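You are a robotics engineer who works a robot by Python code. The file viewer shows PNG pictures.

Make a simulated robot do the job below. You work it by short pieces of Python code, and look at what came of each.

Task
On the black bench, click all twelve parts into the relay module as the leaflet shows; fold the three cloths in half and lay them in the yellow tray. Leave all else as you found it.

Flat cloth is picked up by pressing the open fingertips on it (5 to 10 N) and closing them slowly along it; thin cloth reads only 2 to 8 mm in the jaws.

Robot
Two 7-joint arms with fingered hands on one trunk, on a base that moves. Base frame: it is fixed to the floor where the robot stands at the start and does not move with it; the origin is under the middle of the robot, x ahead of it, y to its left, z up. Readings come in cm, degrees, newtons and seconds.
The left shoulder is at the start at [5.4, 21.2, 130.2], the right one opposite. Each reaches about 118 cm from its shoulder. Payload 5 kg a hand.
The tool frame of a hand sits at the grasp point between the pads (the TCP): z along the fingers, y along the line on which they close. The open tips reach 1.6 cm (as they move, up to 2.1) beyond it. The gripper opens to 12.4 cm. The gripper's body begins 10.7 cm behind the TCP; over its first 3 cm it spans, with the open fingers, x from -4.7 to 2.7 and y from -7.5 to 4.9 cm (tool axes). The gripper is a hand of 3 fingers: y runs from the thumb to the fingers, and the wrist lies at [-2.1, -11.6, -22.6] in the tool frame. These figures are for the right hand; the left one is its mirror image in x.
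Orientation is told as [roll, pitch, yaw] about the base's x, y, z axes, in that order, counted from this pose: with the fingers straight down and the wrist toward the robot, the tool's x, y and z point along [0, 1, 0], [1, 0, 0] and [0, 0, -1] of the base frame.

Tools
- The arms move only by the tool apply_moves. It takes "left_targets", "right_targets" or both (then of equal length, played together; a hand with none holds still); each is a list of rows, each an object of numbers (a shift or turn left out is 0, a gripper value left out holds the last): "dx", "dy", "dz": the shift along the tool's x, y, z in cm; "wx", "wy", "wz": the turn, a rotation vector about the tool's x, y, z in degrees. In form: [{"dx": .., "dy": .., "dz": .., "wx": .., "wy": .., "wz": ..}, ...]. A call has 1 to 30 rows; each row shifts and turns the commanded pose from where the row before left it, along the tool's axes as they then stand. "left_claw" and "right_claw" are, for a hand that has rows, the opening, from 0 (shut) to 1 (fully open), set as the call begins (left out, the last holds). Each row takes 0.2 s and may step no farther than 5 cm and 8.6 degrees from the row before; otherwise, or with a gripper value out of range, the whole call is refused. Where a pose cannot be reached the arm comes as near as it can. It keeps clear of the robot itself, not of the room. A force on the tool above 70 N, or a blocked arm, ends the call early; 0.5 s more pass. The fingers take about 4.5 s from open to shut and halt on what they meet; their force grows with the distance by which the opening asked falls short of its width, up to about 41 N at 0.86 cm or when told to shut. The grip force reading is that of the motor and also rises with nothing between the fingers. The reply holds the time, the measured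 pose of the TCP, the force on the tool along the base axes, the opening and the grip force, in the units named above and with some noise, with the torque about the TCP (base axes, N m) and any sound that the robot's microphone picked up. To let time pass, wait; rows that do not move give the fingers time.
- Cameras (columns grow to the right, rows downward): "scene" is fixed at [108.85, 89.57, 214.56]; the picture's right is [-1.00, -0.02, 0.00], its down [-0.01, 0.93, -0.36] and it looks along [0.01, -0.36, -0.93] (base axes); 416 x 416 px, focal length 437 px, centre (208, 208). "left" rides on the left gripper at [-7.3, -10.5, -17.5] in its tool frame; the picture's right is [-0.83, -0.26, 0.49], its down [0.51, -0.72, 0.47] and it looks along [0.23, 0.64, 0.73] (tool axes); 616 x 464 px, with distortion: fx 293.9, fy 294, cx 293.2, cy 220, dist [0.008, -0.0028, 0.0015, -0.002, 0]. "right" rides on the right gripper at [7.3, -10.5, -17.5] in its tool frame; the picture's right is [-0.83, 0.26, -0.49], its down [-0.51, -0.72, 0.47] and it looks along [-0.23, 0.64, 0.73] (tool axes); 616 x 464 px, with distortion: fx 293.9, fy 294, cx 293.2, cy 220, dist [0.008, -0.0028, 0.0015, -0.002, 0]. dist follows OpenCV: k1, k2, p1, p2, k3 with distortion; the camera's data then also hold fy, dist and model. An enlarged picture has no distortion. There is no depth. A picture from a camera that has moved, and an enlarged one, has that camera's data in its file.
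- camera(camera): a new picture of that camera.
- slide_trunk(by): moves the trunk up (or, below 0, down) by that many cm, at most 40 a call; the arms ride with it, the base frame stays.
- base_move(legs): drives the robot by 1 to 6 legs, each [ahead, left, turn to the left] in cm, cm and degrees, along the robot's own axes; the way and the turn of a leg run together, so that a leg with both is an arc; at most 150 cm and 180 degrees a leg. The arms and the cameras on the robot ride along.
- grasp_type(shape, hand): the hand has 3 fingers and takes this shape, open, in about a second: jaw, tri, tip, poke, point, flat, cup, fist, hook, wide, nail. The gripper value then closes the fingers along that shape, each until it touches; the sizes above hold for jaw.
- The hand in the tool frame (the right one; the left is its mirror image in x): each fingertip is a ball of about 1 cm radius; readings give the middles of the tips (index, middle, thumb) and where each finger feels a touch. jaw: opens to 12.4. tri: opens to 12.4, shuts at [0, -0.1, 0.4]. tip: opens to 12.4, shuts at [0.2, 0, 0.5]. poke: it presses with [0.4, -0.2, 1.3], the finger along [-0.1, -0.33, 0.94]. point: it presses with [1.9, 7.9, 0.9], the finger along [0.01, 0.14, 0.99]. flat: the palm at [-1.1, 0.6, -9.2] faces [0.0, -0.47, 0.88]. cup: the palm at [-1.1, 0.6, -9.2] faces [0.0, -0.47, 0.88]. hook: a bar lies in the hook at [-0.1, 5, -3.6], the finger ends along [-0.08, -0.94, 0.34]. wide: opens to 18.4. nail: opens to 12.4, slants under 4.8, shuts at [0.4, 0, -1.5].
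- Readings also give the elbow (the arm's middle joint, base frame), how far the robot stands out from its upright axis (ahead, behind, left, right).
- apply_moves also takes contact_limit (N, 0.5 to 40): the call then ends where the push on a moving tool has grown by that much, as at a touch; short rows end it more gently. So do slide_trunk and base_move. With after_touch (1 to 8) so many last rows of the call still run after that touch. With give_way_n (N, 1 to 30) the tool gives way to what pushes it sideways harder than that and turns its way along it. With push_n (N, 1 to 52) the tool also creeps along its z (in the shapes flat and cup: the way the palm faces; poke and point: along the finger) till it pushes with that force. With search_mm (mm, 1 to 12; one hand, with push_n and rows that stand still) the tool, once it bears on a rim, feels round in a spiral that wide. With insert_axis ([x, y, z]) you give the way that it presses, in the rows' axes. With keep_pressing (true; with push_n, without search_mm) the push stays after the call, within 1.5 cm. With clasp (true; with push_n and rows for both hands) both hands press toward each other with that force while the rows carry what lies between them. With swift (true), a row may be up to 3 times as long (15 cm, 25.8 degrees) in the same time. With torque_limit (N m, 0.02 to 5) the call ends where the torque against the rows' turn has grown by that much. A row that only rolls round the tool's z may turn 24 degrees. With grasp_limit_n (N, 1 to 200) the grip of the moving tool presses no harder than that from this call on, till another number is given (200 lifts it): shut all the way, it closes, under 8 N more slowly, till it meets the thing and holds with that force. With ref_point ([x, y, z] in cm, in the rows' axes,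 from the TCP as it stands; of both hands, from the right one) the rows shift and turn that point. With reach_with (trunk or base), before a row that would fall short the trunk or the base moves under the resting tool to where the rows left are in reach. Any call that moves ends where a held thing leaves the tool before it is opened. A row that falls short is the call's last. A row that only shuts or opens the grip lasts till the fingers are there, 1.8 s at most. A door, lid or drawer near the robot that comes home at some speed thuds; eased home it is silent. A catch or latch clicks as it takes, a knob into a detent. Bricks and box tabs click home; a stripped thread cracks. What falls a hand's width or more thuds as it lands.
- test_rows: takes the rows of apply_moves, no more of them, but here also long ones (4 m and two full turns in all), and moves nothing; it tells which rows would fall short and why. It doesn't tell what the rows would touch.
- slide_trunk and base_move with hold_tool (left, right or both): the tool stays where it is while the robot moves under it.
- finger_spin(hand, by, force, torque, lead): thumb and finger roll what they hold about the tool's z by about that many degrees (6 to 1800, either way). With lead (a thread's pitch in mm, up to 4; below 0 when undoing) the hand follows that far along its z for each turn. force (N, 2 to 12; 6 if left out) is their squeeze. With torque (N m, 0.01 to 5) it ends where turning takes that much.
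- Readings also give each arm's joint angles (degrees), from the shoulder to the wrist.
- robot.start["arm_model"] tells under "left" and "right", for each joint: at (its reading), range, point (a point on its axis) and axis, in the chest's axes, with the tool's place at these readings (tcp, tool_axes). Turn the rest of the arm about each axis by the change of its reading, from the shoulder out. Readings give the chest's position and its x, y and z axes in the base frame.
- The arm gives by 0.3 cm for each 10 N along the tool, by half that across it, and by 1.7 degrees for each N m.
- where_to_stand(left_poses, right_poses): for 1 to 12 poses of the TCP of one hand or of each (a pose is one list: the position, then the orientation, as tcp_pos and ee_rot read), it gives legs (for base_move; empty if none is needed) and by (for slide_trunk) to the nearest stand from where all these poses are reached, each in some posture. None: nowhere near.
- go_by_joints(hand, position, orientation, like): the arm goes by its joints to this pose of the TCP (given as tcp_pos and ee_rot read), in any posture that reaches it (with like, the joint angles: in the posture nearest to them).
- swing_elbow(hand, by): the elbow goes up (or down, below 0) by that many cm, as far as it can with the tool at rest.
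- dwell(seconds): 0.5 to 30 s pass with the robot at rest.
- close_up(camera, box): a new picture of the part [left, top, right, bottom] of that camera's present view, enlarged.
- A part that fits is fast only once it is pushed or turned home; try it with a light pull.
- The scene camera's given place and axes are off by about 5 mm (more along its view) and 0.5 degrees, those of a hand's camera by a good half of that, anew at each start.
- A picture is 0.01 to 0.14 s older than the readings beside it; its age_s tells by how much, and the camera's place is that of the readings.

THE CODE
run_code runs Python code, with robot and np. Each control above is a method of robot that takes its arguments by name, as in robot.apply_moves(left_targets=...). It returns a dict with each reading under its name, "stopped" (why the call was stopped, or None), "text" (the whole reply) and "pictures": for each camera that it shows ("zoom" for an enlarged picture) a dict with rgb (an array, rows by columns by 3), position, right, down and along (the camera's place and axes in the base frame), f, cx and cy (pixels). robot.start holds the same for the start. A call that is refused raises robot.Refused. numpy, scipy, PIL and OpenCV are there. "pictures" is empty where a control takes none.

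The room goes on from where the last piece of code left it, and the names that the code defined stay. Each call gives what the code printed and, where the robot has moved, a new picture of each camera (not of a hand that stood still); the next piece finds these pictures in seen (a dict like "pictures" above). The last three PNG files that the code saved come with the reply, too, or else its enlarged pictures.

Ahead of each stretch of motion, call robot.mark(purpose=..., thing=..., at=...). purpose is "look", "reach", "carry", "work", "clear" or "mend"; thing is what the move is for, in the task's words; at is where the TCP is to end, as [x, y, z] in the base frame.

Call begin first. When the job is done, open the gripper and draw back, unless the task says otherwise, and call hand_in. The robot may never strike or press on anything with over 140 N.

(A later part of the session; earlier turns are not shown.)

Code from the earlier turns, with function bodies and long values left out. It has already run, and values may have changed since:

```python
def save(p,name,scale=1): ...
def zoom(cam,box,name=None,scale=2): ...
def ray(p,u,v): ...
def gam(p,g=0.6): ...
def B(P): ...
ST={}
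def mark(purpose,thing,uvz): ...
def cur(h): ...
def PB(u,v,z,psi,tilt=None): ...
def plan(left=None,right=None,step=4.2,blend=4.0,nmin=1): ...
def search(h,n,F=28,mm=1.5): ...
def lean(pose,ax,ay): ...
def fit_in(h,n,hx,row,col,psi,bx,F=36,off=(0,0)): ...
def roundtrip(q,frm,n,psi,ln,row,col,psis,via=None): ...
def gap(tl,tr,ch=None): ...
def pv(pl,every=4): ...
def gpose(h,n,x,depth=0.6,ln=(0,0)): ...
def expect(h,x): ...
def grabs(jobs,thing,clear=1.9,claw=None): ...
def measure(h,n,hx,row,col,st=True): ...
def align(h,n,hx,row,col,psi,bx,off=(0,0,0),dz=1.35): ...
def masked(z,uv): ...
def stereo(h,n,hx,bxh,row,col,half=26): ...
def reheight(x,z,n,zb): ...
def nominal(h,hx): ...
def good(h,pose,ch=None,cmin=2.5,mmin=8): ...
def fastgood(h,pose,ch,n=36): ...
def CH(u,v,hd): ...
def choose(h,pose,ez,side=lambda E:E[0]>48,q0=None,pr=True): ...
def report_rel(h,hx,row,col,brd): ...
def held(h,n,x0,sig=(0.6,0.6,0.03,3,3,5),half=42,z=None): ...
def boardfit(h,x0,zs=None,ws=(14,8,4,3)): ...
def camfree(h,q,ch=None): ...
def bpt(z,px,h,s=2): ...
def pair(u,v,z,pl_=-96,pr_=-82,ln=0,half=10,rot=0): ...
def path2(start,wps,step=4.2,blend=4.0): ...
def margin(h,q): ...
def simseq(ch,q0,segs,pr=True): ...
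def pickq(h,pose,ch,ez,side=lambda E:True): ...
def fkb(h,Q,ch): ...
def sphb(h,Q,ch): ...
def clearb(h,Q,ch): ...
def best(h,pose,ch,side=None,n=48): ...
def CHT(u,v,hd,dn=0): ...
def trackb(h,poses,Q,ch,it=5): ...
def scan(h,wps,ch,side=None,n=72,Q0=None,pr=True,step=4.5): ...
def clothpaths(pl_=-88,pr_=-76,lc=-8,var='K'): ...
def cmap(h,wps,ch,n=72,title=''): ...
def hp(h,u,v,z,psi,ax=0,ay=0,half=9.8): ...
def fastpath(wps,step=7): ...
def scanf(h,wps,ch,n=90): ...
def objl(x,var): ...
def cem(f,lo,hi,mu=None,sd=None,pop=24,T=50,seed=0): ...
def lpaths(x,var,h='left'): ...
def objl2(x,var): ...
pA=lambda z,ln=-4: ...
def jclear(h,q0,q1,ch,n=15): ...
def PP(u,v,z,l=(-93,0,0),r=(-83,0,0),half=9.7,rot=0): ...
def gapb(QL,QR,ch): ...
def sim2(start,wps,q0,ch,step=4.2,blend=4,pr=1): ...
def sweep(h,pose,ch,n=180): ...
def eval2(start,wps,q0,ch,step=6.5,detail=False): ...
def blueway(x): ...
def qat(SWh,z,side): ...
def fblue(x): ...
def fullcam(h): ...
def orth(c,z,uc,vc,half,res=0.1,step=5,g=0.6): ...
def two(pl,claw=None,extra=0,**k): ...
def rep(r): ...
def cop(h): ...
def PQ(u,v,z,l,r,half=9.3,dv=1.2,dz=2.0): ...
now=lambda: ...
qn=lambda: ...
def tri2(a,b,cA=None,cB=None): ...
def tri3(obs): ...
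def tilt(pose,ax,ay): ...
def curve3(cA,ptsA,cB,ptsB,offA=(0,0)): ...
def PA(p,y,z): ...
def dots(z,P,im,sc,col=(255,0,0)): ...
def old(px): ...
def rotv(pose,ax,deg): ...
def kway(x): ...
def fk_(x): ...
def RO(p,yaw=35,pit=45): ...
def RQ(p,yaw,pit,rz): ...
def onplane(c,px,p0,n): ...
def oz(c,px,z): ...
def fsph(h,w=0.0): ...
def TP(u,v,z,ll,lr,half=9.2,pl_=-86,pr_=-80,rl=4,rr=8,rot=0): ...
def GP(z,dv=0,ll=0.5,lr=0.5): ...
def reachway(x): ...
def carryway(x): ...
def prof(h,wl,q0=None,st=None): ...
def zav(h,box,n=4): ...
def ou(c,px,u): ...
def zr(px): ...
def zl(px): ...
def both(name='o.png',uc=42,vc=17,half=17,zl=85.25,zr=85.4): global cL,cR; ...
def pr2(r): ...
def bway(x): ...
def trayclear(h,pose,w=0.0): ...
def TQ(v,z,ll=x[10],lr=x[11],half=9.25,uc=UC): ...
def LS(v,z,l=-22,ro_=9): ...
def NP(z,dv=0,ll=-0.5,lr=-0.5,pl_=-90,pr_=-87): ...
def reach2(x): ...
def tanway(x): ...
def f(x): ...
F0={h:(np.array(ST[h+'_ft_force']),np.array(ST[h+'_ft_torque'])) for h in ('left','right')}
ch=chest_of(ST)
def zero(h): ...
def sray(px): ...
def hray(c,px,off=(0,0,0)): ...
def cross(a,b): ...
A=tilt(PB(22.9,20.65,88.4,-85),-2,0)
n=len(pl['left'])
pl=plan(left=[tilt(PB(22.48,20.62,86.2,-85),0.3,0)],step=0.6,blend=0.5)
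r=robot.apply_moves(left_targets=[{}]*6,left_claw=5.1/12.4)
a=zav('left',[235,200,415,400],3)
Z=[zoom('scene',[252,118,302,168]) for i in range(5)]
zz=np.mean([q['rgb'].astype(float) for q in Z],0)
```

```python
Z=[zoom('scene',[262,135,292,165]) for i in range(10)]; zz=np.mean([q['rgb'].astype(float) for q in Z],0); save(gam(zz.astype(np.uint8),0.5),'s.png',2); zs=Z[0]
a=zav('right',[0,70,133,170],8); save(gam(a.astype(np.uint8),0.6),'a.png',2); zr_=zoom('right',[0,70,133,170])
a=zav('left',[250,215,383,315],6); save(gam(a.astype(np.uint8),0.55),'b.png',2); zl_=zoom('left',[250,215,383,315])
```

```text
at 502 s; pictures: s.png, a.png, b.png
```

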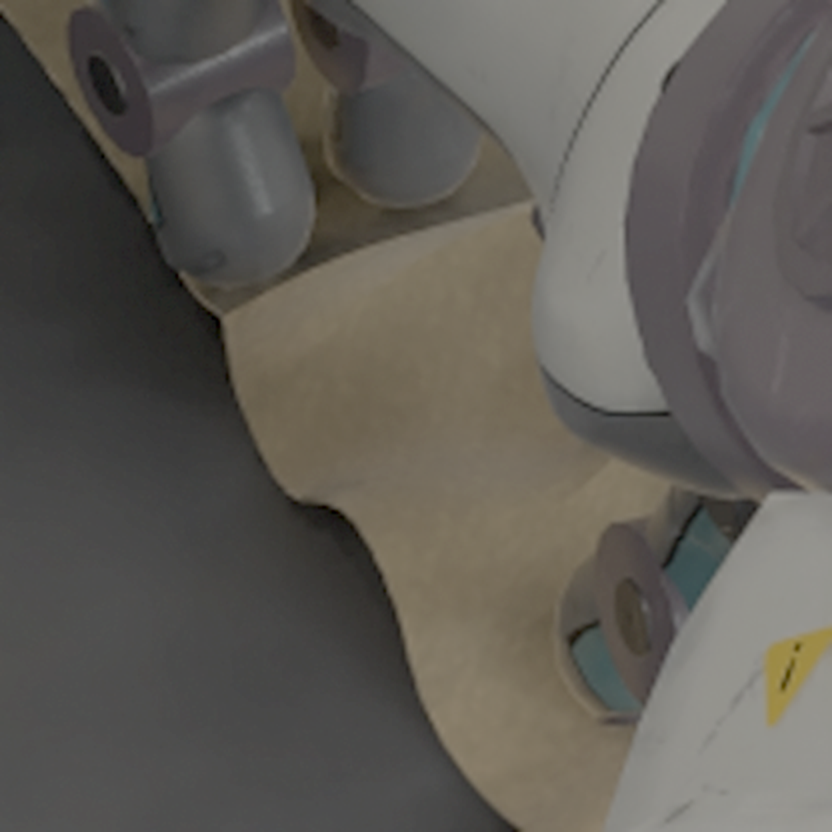

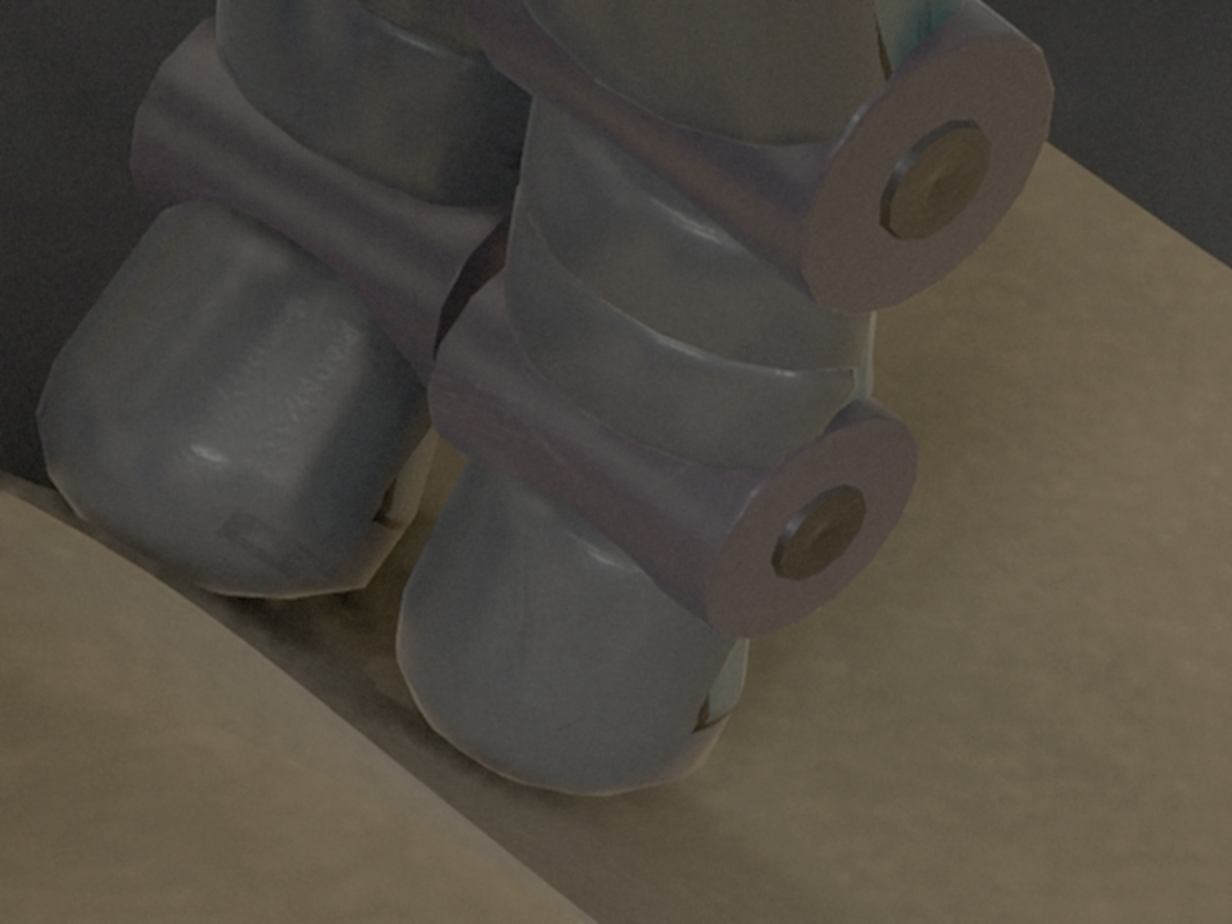

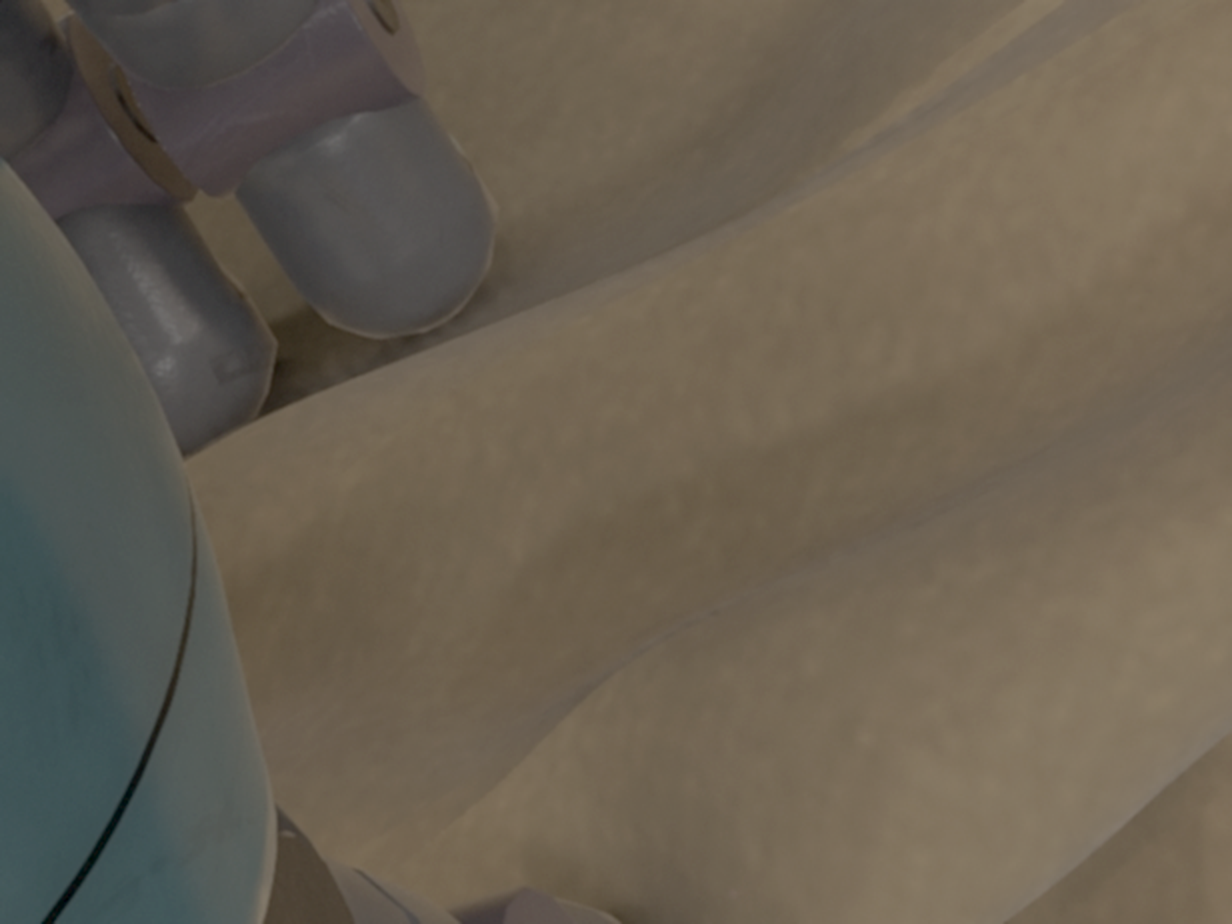

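```python
F0['left']=(np.array(ST['left_ft_force']),np.array(ST['left_ft_torque']))
mark('work','tan cloth',[22.6,20.0,86.2])
pl=plan(left=[tilt(PB(22.6,20.0,86.45,-85),0.0,0)],step=0.3,blend=0.5)
r=two(pl,claw=3.9,extra=1)
pl=plan(left=[tilt(PB(22.6,20.0,86.05,-85),0.0,0)],step=0.3,blend=0.5)
r=two(pl,extra=2); pr2(r); print(cop('left'))
a=zav('left',[235,200,415,400],3); save(gam(a.astype(np.uint8),0.55),'b.png',1)
Z=[zoom('scene',[257,128,297,168]) for i in range(5)]; zz=np.mean([q['rgb'].astype(float) for q in Z],0); save(gam(zz.astype(np.uint8),0.5),'s.png',2); zs=Z[0]
```

```text
t 502.7 stopped None []
  left  [22.56 20.09 86.15] F [-0.4, 0.0, -0.9] T [-0.1, -0.07, 0.04] w 2.91 g 10.6 el [ 52.  66. 107.] [ 56   2 -80  88  21 -71  52] (8.7, 'palm', 'bench')
        tips [[-0.78, 1.36, 0.09], [1.63, 1.89, 0.2], [-0.12, -0.66, -0.29]] touch None
  right [ 3.62 16.14 88.12] F [0.1, 0.0, -0.2] T [-0.03, -0.01, 0.01] w 0.18 g 14.1 el [-37.  37. 133.] [ 52  86 -83 122  22 -58  96] (10.7, 'palm', 'bench')
        tips [[0.89, 0.94, 0.49], [-1.47, 0.7, 0.34], [0.18, -0.95, 0.16]] touch None
t 503.6 stopped None []
  left  [22.62 19.92 86.31] F [-0.2, 0.1, 5.3] T [0.0, -0.03, 0.04] w 1.82 g 1.1 el [ 52.  66. 107.] [ 56   2 -80  88  20 -71  52] (8.8, 'palm', 'bench')
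        tips [[-0.83, 1.72, 0.33], [1.43, 1.73, 0.52], [0.08, -1.61, 0.34]] touch [None, None, [-0.45, -2.06, 1.53]]
  right [ 3.61 16.19 88.12] F [0.1, 0.1, -0.2] T [-0.05, 0.0, -0.01] w 0.18 g 13.9 el [-37.  37. 133.] [ 52  86 -83 122  22 -58  96] (10.6, 'palm', 'bench')
        tips [[0.89, 0.94, 0.49], [-1.47, 0.7, 0.34], [0.18, -0.95, 0.16]] touch None
    left_mean force: [-0.46, 0.14, 4.49]
    right_mean force: [0.12, 0.23, -0.24]
[-0.22 -1.86  6.  ]
at 504 s; pictures: scene, left, b.png, s.png
```

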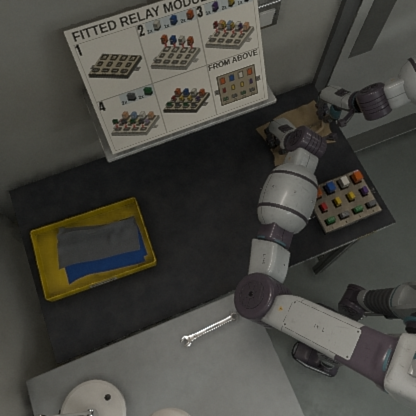

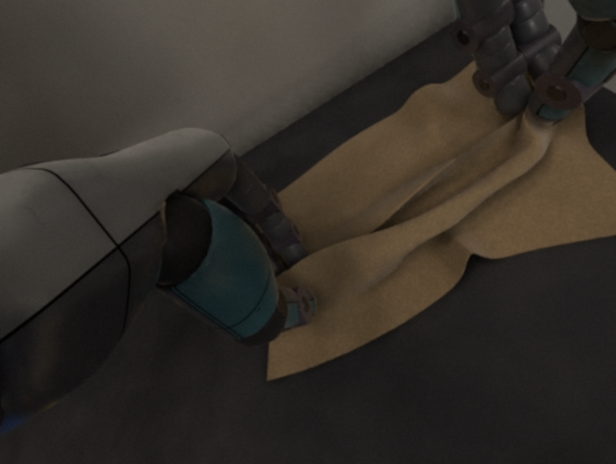

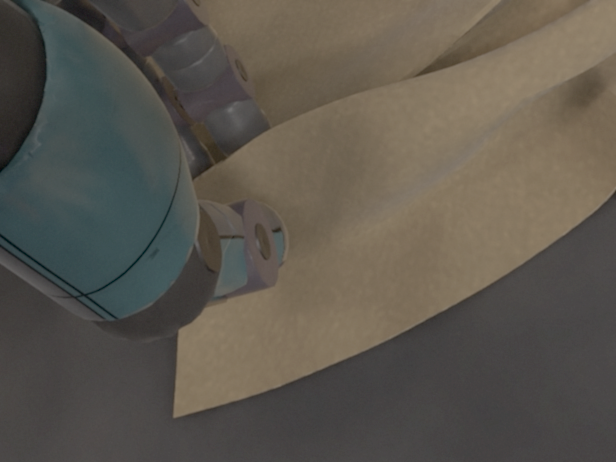

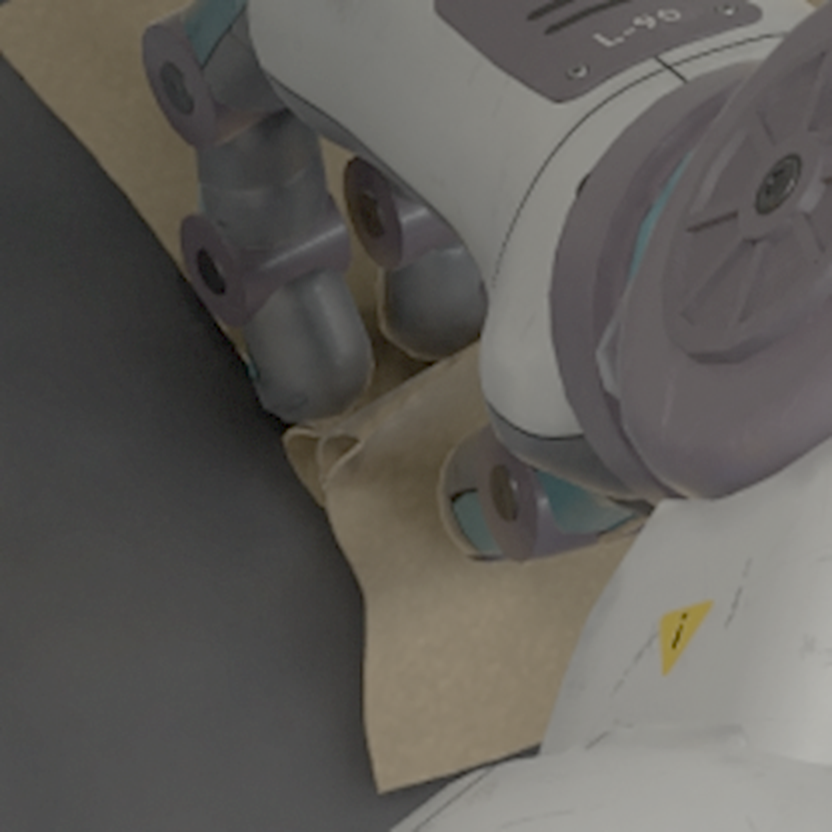

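```python
Z=[zoom('scene',[265,140,285,160]) for i in range(12)]; zz=np.mean([q['rgb'].astype(float) for q in Z],0); save(gam(zz.astype(np.uint8),0.5),'s.png',2); zs=Z[0]
a=zav('right',[0,70,133,170],8); save(gam(a.astype(np.uint8),0.6),'a.png',2); zr_=zoom('right',[0,70,133,170])
both(uc=14.5,vc=19,half=17)
zs2=zoom('scene',[257,128,297,168])
for px in [(379,792),(365,590),(327,500),(285,437),(355,440),(320,450)]:
    o,d=ray(zs2,px[0]/2,px[1]/2); d=B(o+d)-B(o); o=B(o)+np.array([-0.4,1.2,0]); print(px,[np.round(o+d*(z-o[2])/d[2],1)[:2].tolist() for z in (85.3,86.3,87.3)])
```

```text
(379, 792) [[26.3, 25.7], [26.7, 26.1], [27.0, 26.5]]
(365, 590) [[25.0, 22.4], [25.3, 22.8], [25.7, 23.3]]
(327, 500) [[24.9, 20.7], [25.2, 21.2], [25.6, 21.6]]
(285, 437) [[25.0, 19.4], [25.4, 19.9], [25.7, 20.3]]
(355, 440) [[24.0, 19.9], [24.3, 20.4], [24.7, 20.8]]
(320, 450) [[24.6, 19.9], [24.9, 20.3], [25.3, 20.7]]
at 504 s; pictures: s.png, a.png, o.png
```

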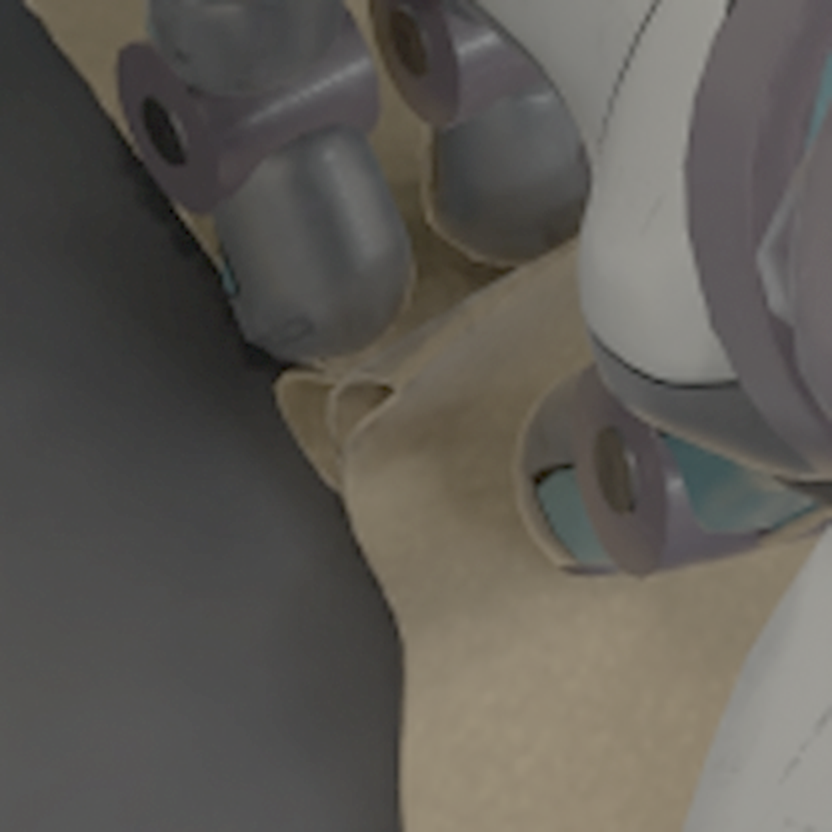

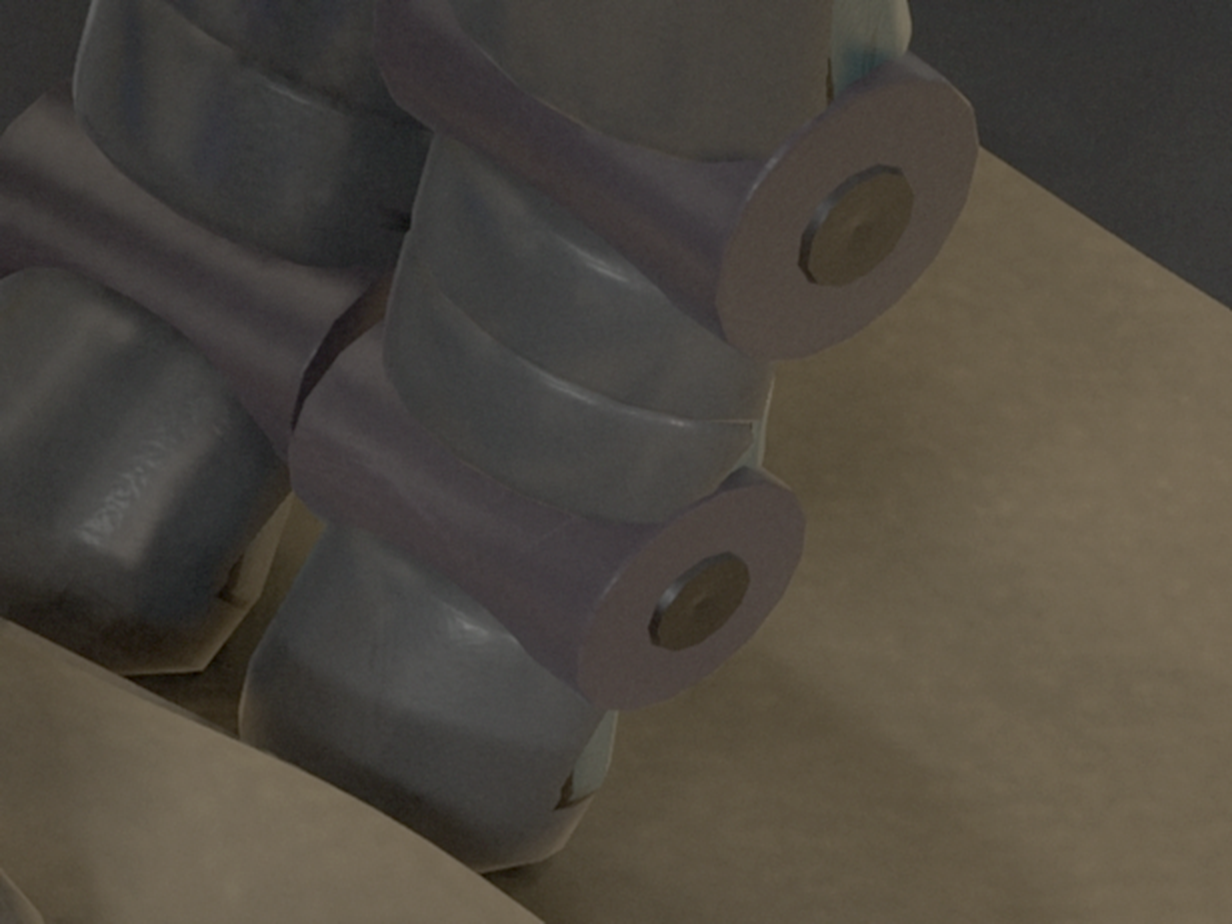

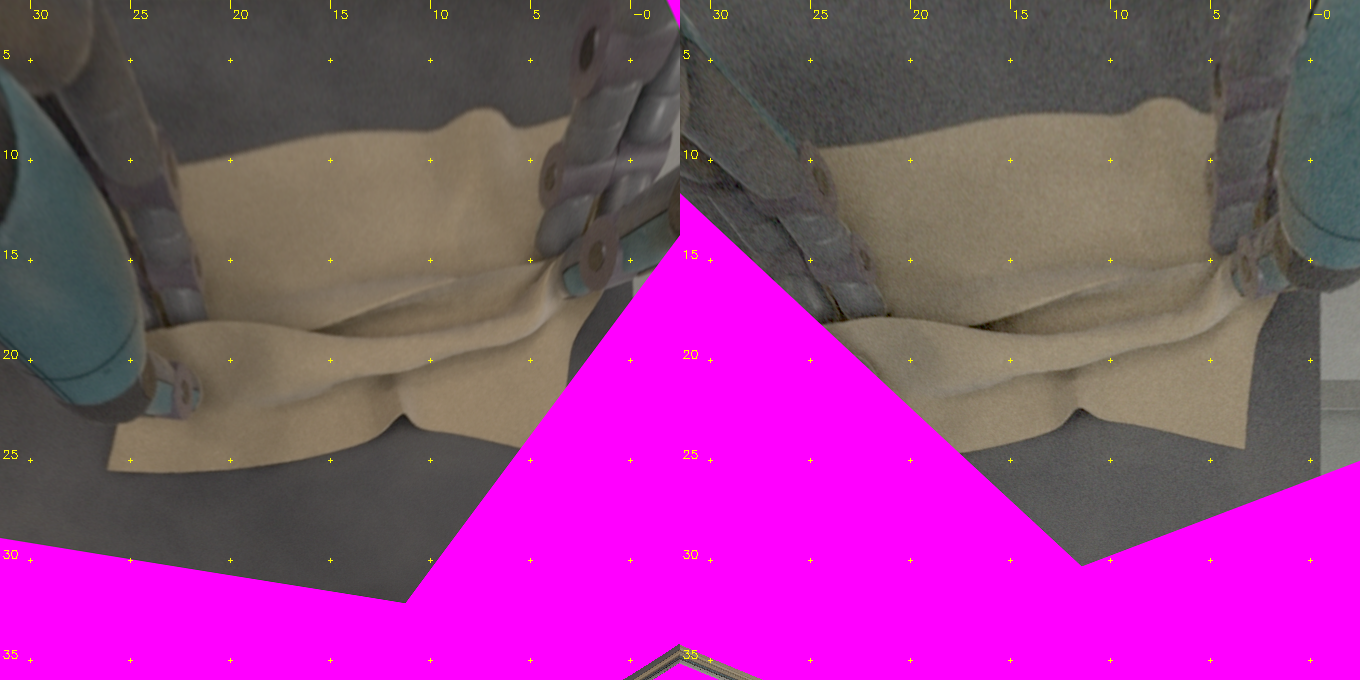

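```python
def TH(u,v,z,psi,ln,op):
    # pose with the thumb tip's middle at (u,v,z)
    p,R=tilt(PB(u,v,z,psi),ln,0); return p-R@np.array([0,-(op/2+1.0),0.37]),R
a1=TH(22.5,22.6,87.4,-85,-8,10.5); a2=TH(22.5,22.6,85.9,-85,-8,10.5)
b1=TH(21.9,26.2,85.9,-84,-8,10.5); b2=TH(20.7,29.6,85.9,-83,-8,10.5)
print([np.round(B(x[0]),1) for x in (a1,a2,b1,b2)])
up=tilt(PB(22.6,19.7,88.3,-85),-2,0)
sim2(now(),[{'left':x,'right':cur('right')} for x in (up,a1,a2,b1,b2)],qn(),ch,step=1.0,blend=1)
mark('mend','tan cloth',B(a2[0]))
pl=plan(left=[tilt(PB(22.6,19.9,87.6,-85),0,0)],step=0.7,blend=0.5); r=two(pl,claw=2.6,grasp_limit_n=6)
pl=plan(left=[up,a1],step=0.5,blend=1,nmin=13); print(len(pl['left'])); r=two(pl,claw=10.5,extra=1)
F0['left']=(np.array(ST['left_ft_force']),np.array(ST['left_ft_torque']))
both(uc=14.5,vc=19,half=17)
Z=[zoom('scene',[255,125,305,175]) for i in range(5)]; zz=np.mean([q['rgb'].astype(float) for q in Z],0); save(gam(zz.astype(np.uint8),0.5),'s.png',2); zs=Z[0]
```

```text
[array([23. , 16.5, 88.6]), array([23. , 16.5, 87.1]), array([22.5, 20.1, 87.1]), array([21.4, 23.5, 87.1])]
  left  clear 7.3 ('elbow', 'counter') @14/15 marg 24 j2 @5 q4 87..98 end [ 53   5 -82  98   9 -72  59] [ 53  70 105]
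  right clear 10.6 ('palm', 'bench') @0/15 marg 22 j4 @4 q4 122..122 end [ 53  86 -83 122  22 -58  97] [-37  37 133]
  gap (np.float64(0.9), 'cam', 'cam', 4)
t 504.4 stopped None []
  left  [22.64 19.99 87.28] F [-0.4, 0.1, -1.1] T [-0.1, -0.09, 0.04] w 2.74 g 0.1 el [ 52.  66. 107.] [ 57   2 -80  89  21 -72  52] (8.2, 'wrist', 'shelf')
        tips [[-0.71, 2.22, 0.42], [1.64, 2.28, 0.47], [-0.03, -2.29, 0.36]] touch None
  right [ 3.62 16.15 88.15] F [0.2, 0.1, -0.1] T [-0.03, 0.02, -0.01] w 0.18 g 13.8 el [-37.  37. 133.] [ 52  86 -83 122  22 -58  96] (10.7, 'palm', 'bench')
        tips [[0.89, 0.94, 0.49], [-1.47, 0.7, 0.34], [0.18, -0.95, 0.16]] touch None
13
t 507.4 stopped None []
  left  [22.98 16.41 88.77] F [-0.5, 0.3, -0.9] T [-0.12, -0.1, 0.05] w 10.51 g 0.0 el [ 52.  65. 108.] [ 57   1 -80  88  15 -66  54] (7.9, 'wrist', 'shelf')
        tips [[-0.87, 6.21, 0.52], [1.64, 6.16, 0.55], [-0.02, -6.36, 0.38]] touch None
  right [ 3.63 16.14 88.15] F [0.1, 0.2, 0.0] T [-0.05, 0.0, -0.01] w 0.18 g 14.0 el [-37.  37. 133.] [ 52  86 -83 122  22 -58  96] (10.7, 'palm', 'bench')
        tips [[0.89, 0.94, 0.49], [-1.47, 0.7, 0.34], [0.18, -0.95, 0.16]] touch None
at 507 s; pictures: scene, left, o.png, s.png
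```

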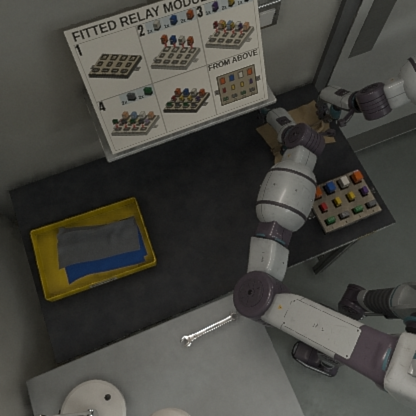

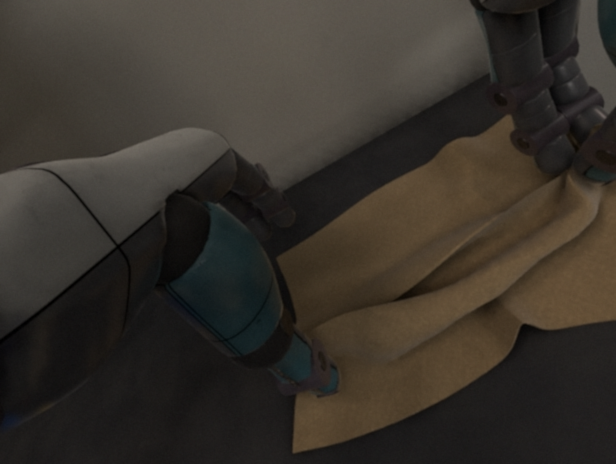

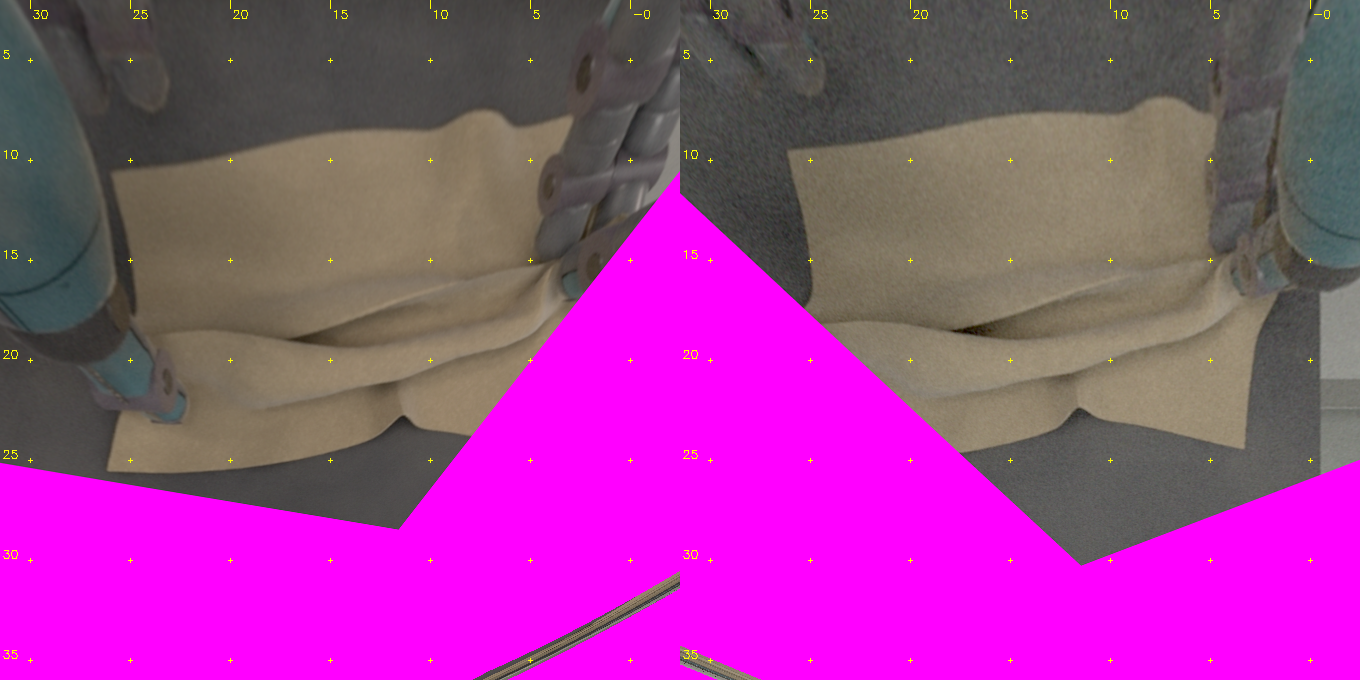

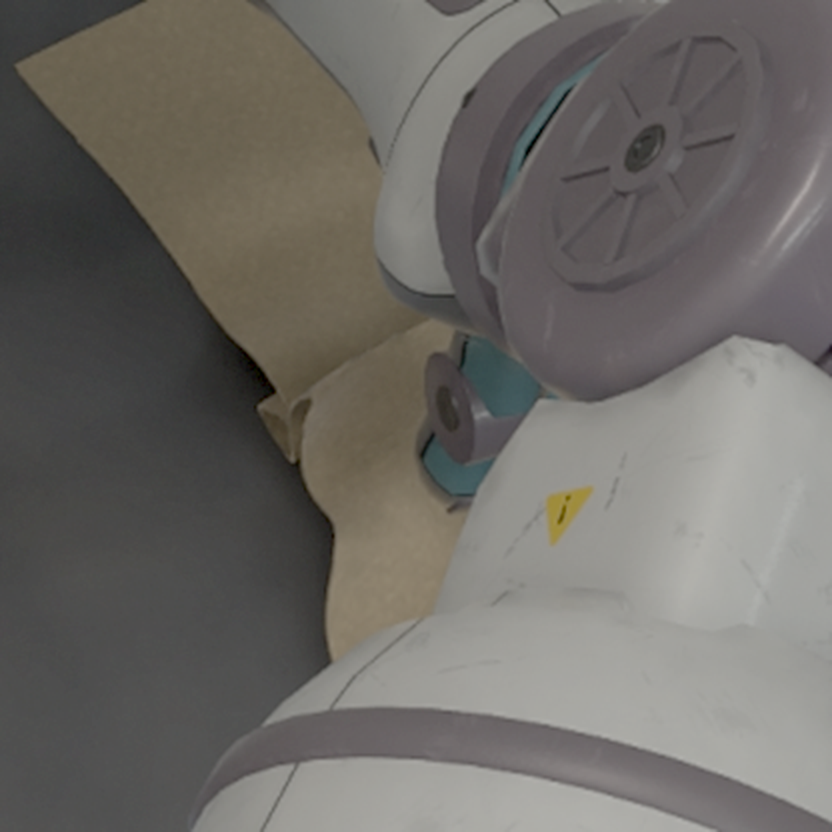

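```python
a2=TH(22.5,22.7,85.75,-85,-8,10.5)
pl=plan(left=[a2],step=0.5,blend=0.5); r=two(pl,contact_limit=4); print(cop('left'))
z0=B(cur('left')[0])[2]-(B(a2[0])[2]-85.75); print('thumb z',z0)
b1=TH(21.9,26.4,z0-0.05,-84,-8,10.5); b2=TH(20.7,30.0,z0-0.05,-83,-8,10.5)
mark('mend','tan cloth',B(b2[0]))
pl=plan(left=[b1,b2],step=0.55,blend=2); print(len(pl['left'])); r=two(pl,push_n=4.5); print(cop('left'))
both(uc=14.5,vc=20,half=17)
Z=[zoom('scene',[255,125,315,185]) for i in range(5)]; zz=np.mean([q['rgb'].astype(float) for q in Z],0); save(gam(zz.astype(np.uint8),0.5),'s.png',2); zs=Z[0]
```

```text
t 509.2 stopped stopped in row 6 (left hand): the force on the tool changed by as much as was asked; the commanded pose now lies on the row's line, as far along as the tool got []
  left  [23.05 16.58 87.16] F [0.1, 0.2, -0.2] T [-0.03, -0.02, 0.01] w 10.48 g 0.2 el [ 52.  66. 107.] [ 56   1 -80  87  14 -65  54] (9.1, 'wrist', 'shelf')
        tips [[-0.87, 6.21, 0.52], [1.64, 6.16, 0.55], [0.13, -6.32, 0.33]] touch None
  right [ 3.63 16.13 88.13] F [0.1, 0.0, 0.1] T [-0.01, 0.01, 0.01] w 0.18 g 14.1 el [-37.  37. 133.] [ 52  86 -83 122  22 -58  96] (10.6, 'palm', 'bench')
        tips [[0.89, 0.94, 0.49], [-1.47, 0.7, 0.34], [0.18, -0.95, 0.16]] touch None
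[ -6.42 -19.32   0.64]
thumb z 85.92376893356521
16
t 512.8 stopped None []
  left  [21.5  23.66 87.06] F [2.7, -4.0, 6.6] T [0.26, 0.1, 0.0] w 10.42 g 0.1 el [ 53.  70. 104.] [ 51   5 -81  98   8 -72  58] (6.4, 'elbow', 'counter')
        tips [[-0.87, 6.21, 0.52], [1.64, 6.16, 0.55], [-0.01, -6.25, 0.34]] touch None
  right [ 3.65 16.16 88.13] F [0.3, 0.5, -0.3] T [-0.05, -0.02, 0.0] w 0.18 g 13.6 el [-37.  37. 133.] [ 52  86 -83 122  22 -58  96] (10.7, 'palm', 'bench')
        tips [[0.89, 0.94, 0.49], [-1.47, 0.7, 0.34], [0.18, -0.95, 0.16]] touch None
[ 0.05 -7.79  6.72]
at 513 s; pictures: scene, left, o.png, s.png
```

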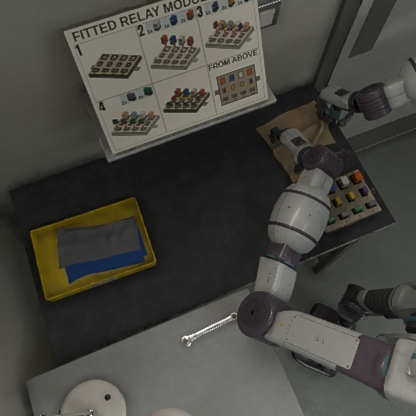

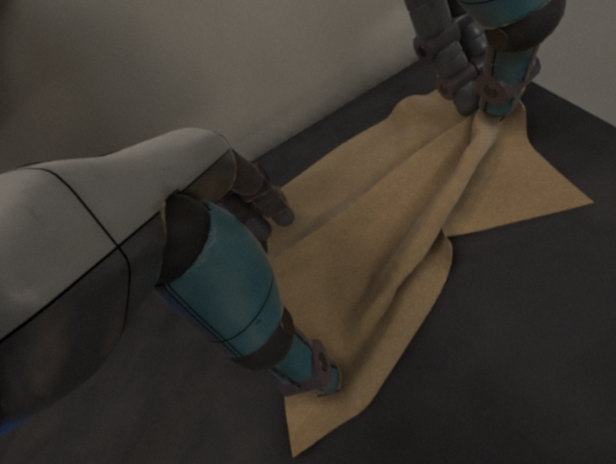

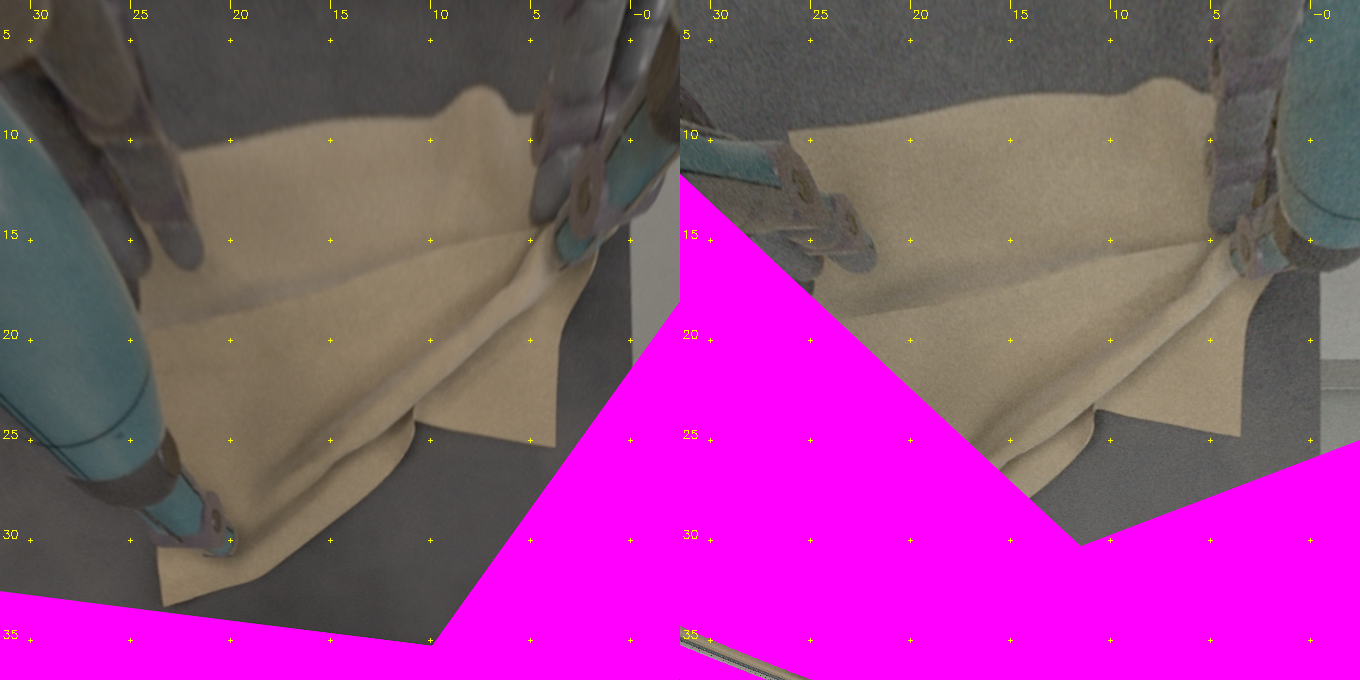

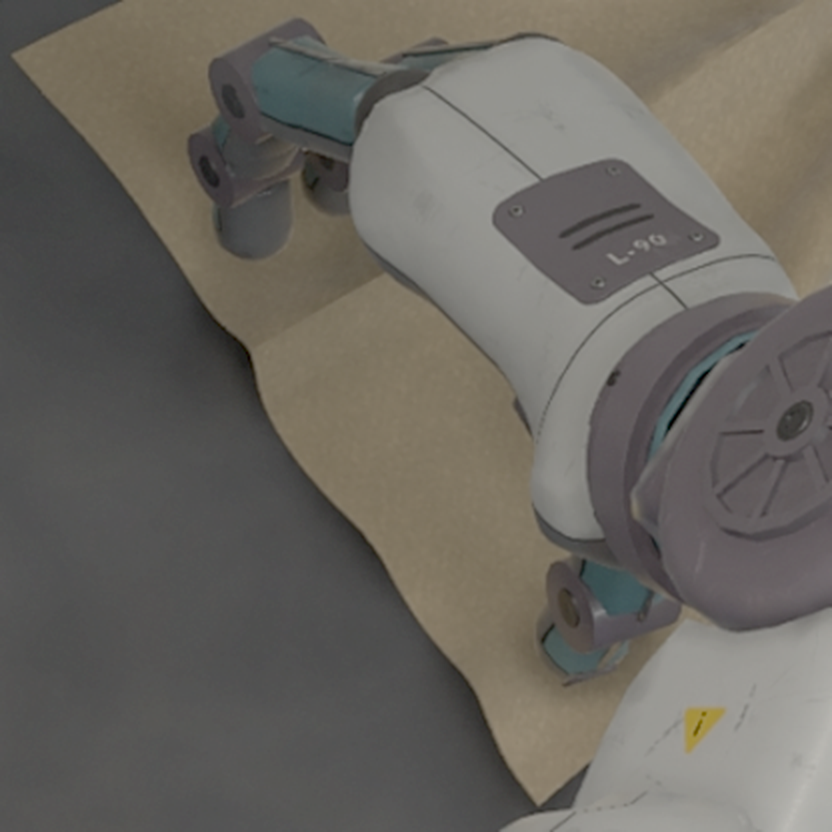

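```python
def se(c,px,z=85.3):
    o,d=ray(c,px[0]/2,px[1]/2); d=B(o+d)-B(o); o=B(o)+np.array([-0.4,1.2,0]); return np.round(o+d*(z-o[2])/d[2],2)
print([se(zs,p)[:2].tolist() for p in [(12,54),(120,180),(200,305),(250,350),(275,425),(365,540),(470,690),(538,805)]])
A=tilt(PB(22.45,22.35,87.4,-83),-1.5,0)
sim2(now(),[{'left':A,'right':cur('right')}],qn(),ch,step=1.0,blend=1)
mark('reach','tan cloth',[22.45,22.35,86.25])
p,R=cur('left')
pl=plan(left=[(p+np.array([0,0,1.0]),R)],step=0.6,blend=0.5); r=two(pl)
pl=plan(left=[A],step=0.8,blend=1,nmin=11); r=two(pl,claw=4.3,extra=2)
F0['left']=(np.array(ST['left_ft_force']),np.array(ST['left_ft_torque']))
both(uc=14.5,vc=20,half=17)
Z=[zoom('scene',[255,125,315,185]) for i in range(5)]; zz=np.mean([q['rgb'].astype(float) for q in Z],0); save(gam(zz.astype(np.uint8),0.5),'s.png',2); zs=Z[0]
```

```text
[[26.36, 10.55], [25.4, 14.75], [25.06, 18.59], [24.47, 20.16], [24.79, 22.21], [24.13, 25.79], [23.55, 30.27], [23.39, 33.53]]
  left  clear 6.8 ('elbow', 'counter') @0/6 marg 26 j2 @5 q4 94..98 end [ 54   3 -79  94  17 -75  54] [ 52  68 106]
  right clear 10.6 ('palm', 'bench') @0/6 marg 22 j4 @4 q4 122..122 end [ 53  86 -83 122  22 -57  97] [-37  37 133]
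  gap (np.float64(2.2), 'cam', 'cam', 5)
t 513.8 stopped None []
  left  [21.46 23.8  87.67] F [-0.3, 0.1, -1.1] T [-0.1, -0.08, 0.04] w 10.43 g 0.1 el [ 53.  70. 104.] [ 51   5 -81  99   8 -73  58] (6.4, 'elbow', 'counter')
        tips [[-0.87, 6.21, 0.52], [1.64, 6.16, 0.55], [-0.05, -6.45, 0.44]] touch None
  right [ 3.65 16.1  88.19] F [0.1, 0.0, -0.3] T [-0.02, -0.02, 0.0] w 0.18 g 13.9 el [-37.  37. 133.] [ 52  86 -83 122  22 -58  96] (10.7, 'palm', 'bench')
        tips [[0.89, 0.94, 0.49], [-1.47, 0.7, 0.34], [0.18, -0.95, 0.16]] touch None
t 516.4 stopped None []
  left  [22.46 22.36 87.41] F [-0.5, 0.1, -0.9] T [-0.09, -0.1, 0.05] w 4.34 g 0.1 el [ 52.  68. 105.] [ 53   3 -78  94  16 -75  54] (7.6, 'elbow', 'counter')
        tips [[-0.83, 3.02, 0.5], [1.66, 3.08, 0.4], [-0.02, -3.27, 0.33]] touch None
  right [ 3.64 16.13 88.16] F [0.1, 0.0, -0.2] T [-0.01, -0.03, 0.02] w 0.18 g 14.0 el [-37.  37. 133.] [ 52  86 -83 122  22 -58  96] (10.7, 'palm', 'bench')
        tips [[0.89, 0.94, 0.49], [-1.47, 0.7, 0.34], [0.18, -0.95, 0.16]] touch None
at 516 s; pictures: scene, left, o.png, s.png
```

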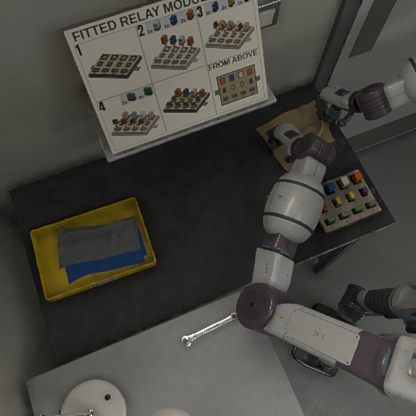

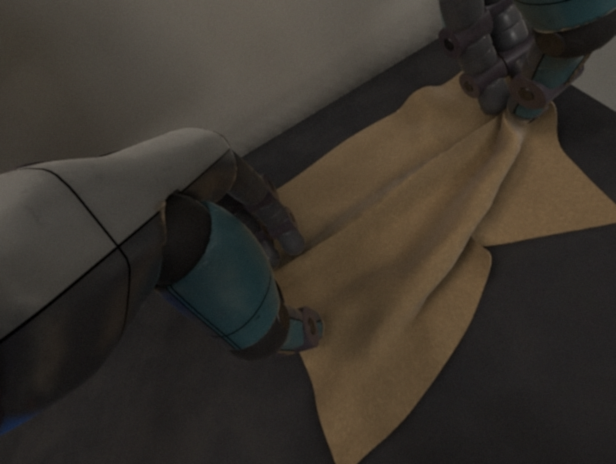

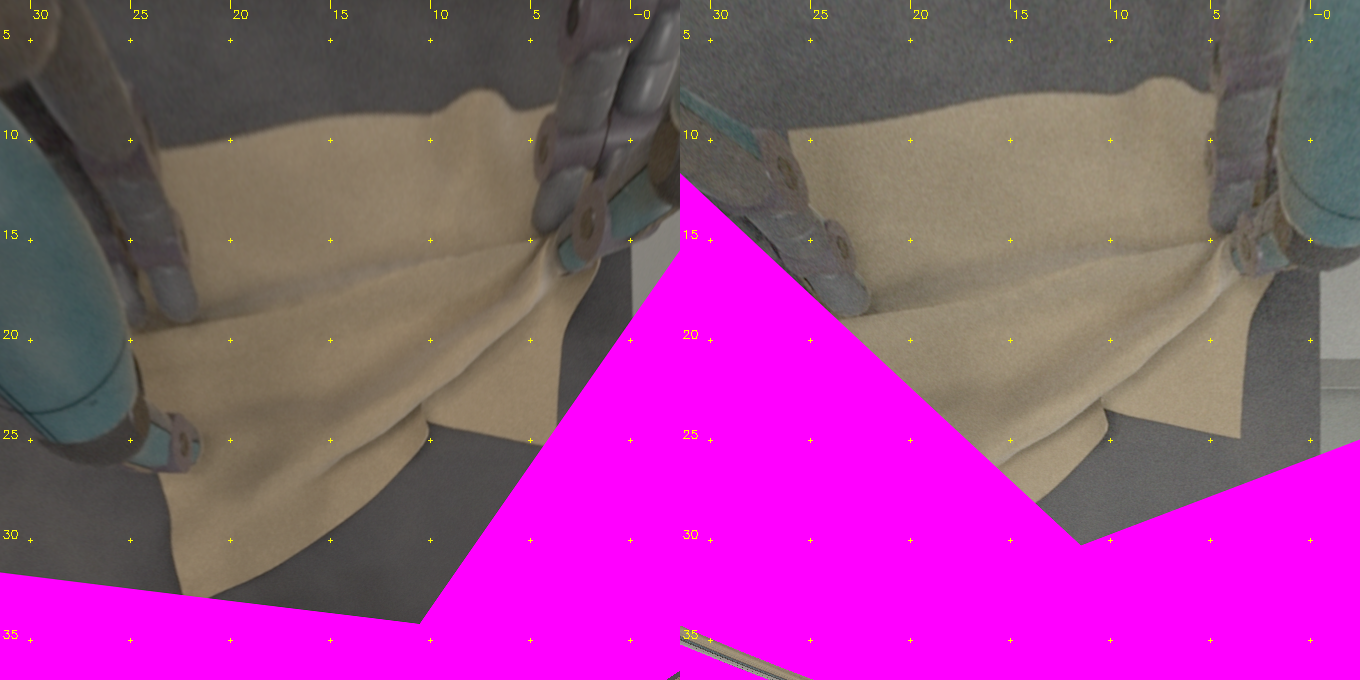

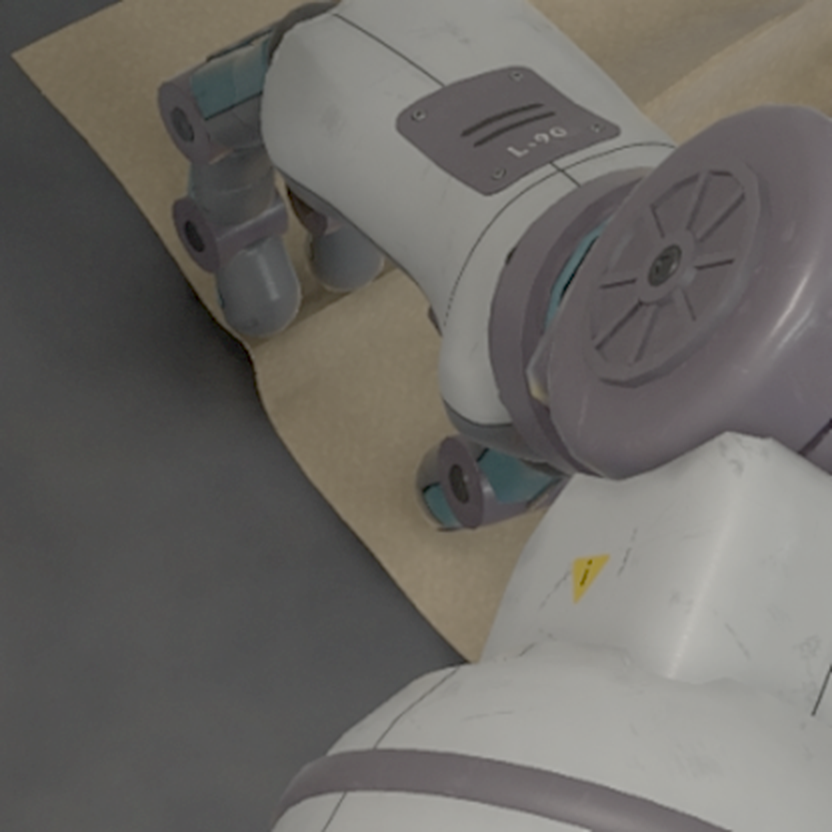

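```python
pl=plan(left=[tilt(PB(22.3,22.55,86.75,-82.5),-1.3,0),tilt(PB(22.3,22.55,86.1,-82.5),-1.3,0)],step=0.35,blend=0.3)
r=two(pl,extra=2); pr2(r); print(cop('left'))
Z=[zoom('scene',[262,135,302,175]) for i in range(5)]; zz=np.mean([q['rgb'].astype(float) for q in Z],0); save(gam(zz.astype(np.uint8),0.5),'s.png',2); zs=Z[0]
a=zav('left',[235,200,415,400],3); save(gam(a.astype(np.uint8),0.55),'b.png',1)
```

```text
t 518.2 stopped None []
  left  [22.26 22.61 86.4 ] F [0.2, 0.7, 5.6] T [0.15, 0.05, 0.01] w 4.35 g 0.1 el [ 52.  68. 105.] [ 53   3 -79  93  16 -74  54] (7.6, 'elbow', 'counter')
        tips [[-0.83, 3.02, 0.5], [1.66, 3.08, 0.4], [0.13, -3.25, 0.39]] touch [None, None, [-0.45, -3.69, 1.6]]
  right [ 3.63 16.17 88.15] F [0.2, -0.2, -0.1] T [0.04, 0.0, 0.01] w 0.18 g 14.4 el [-37.  37. 133.] [ 52  86 -83 122  22 -58  96] (10.7, 'palm', 'bench')
        tips [[0.89, 0.94, 0.49], [-1.47, 0.7, 0.34], [0.18, -0.95, 0.16]] touch None
    left_mean force: [-0.15, 0.54, 5.47]
    right_mean force: [0.13, -0.14, -0.11]
[-0.33 -4.33  6.5 ]
at 518 s; pictures: scene, left, s.png, b.png
```

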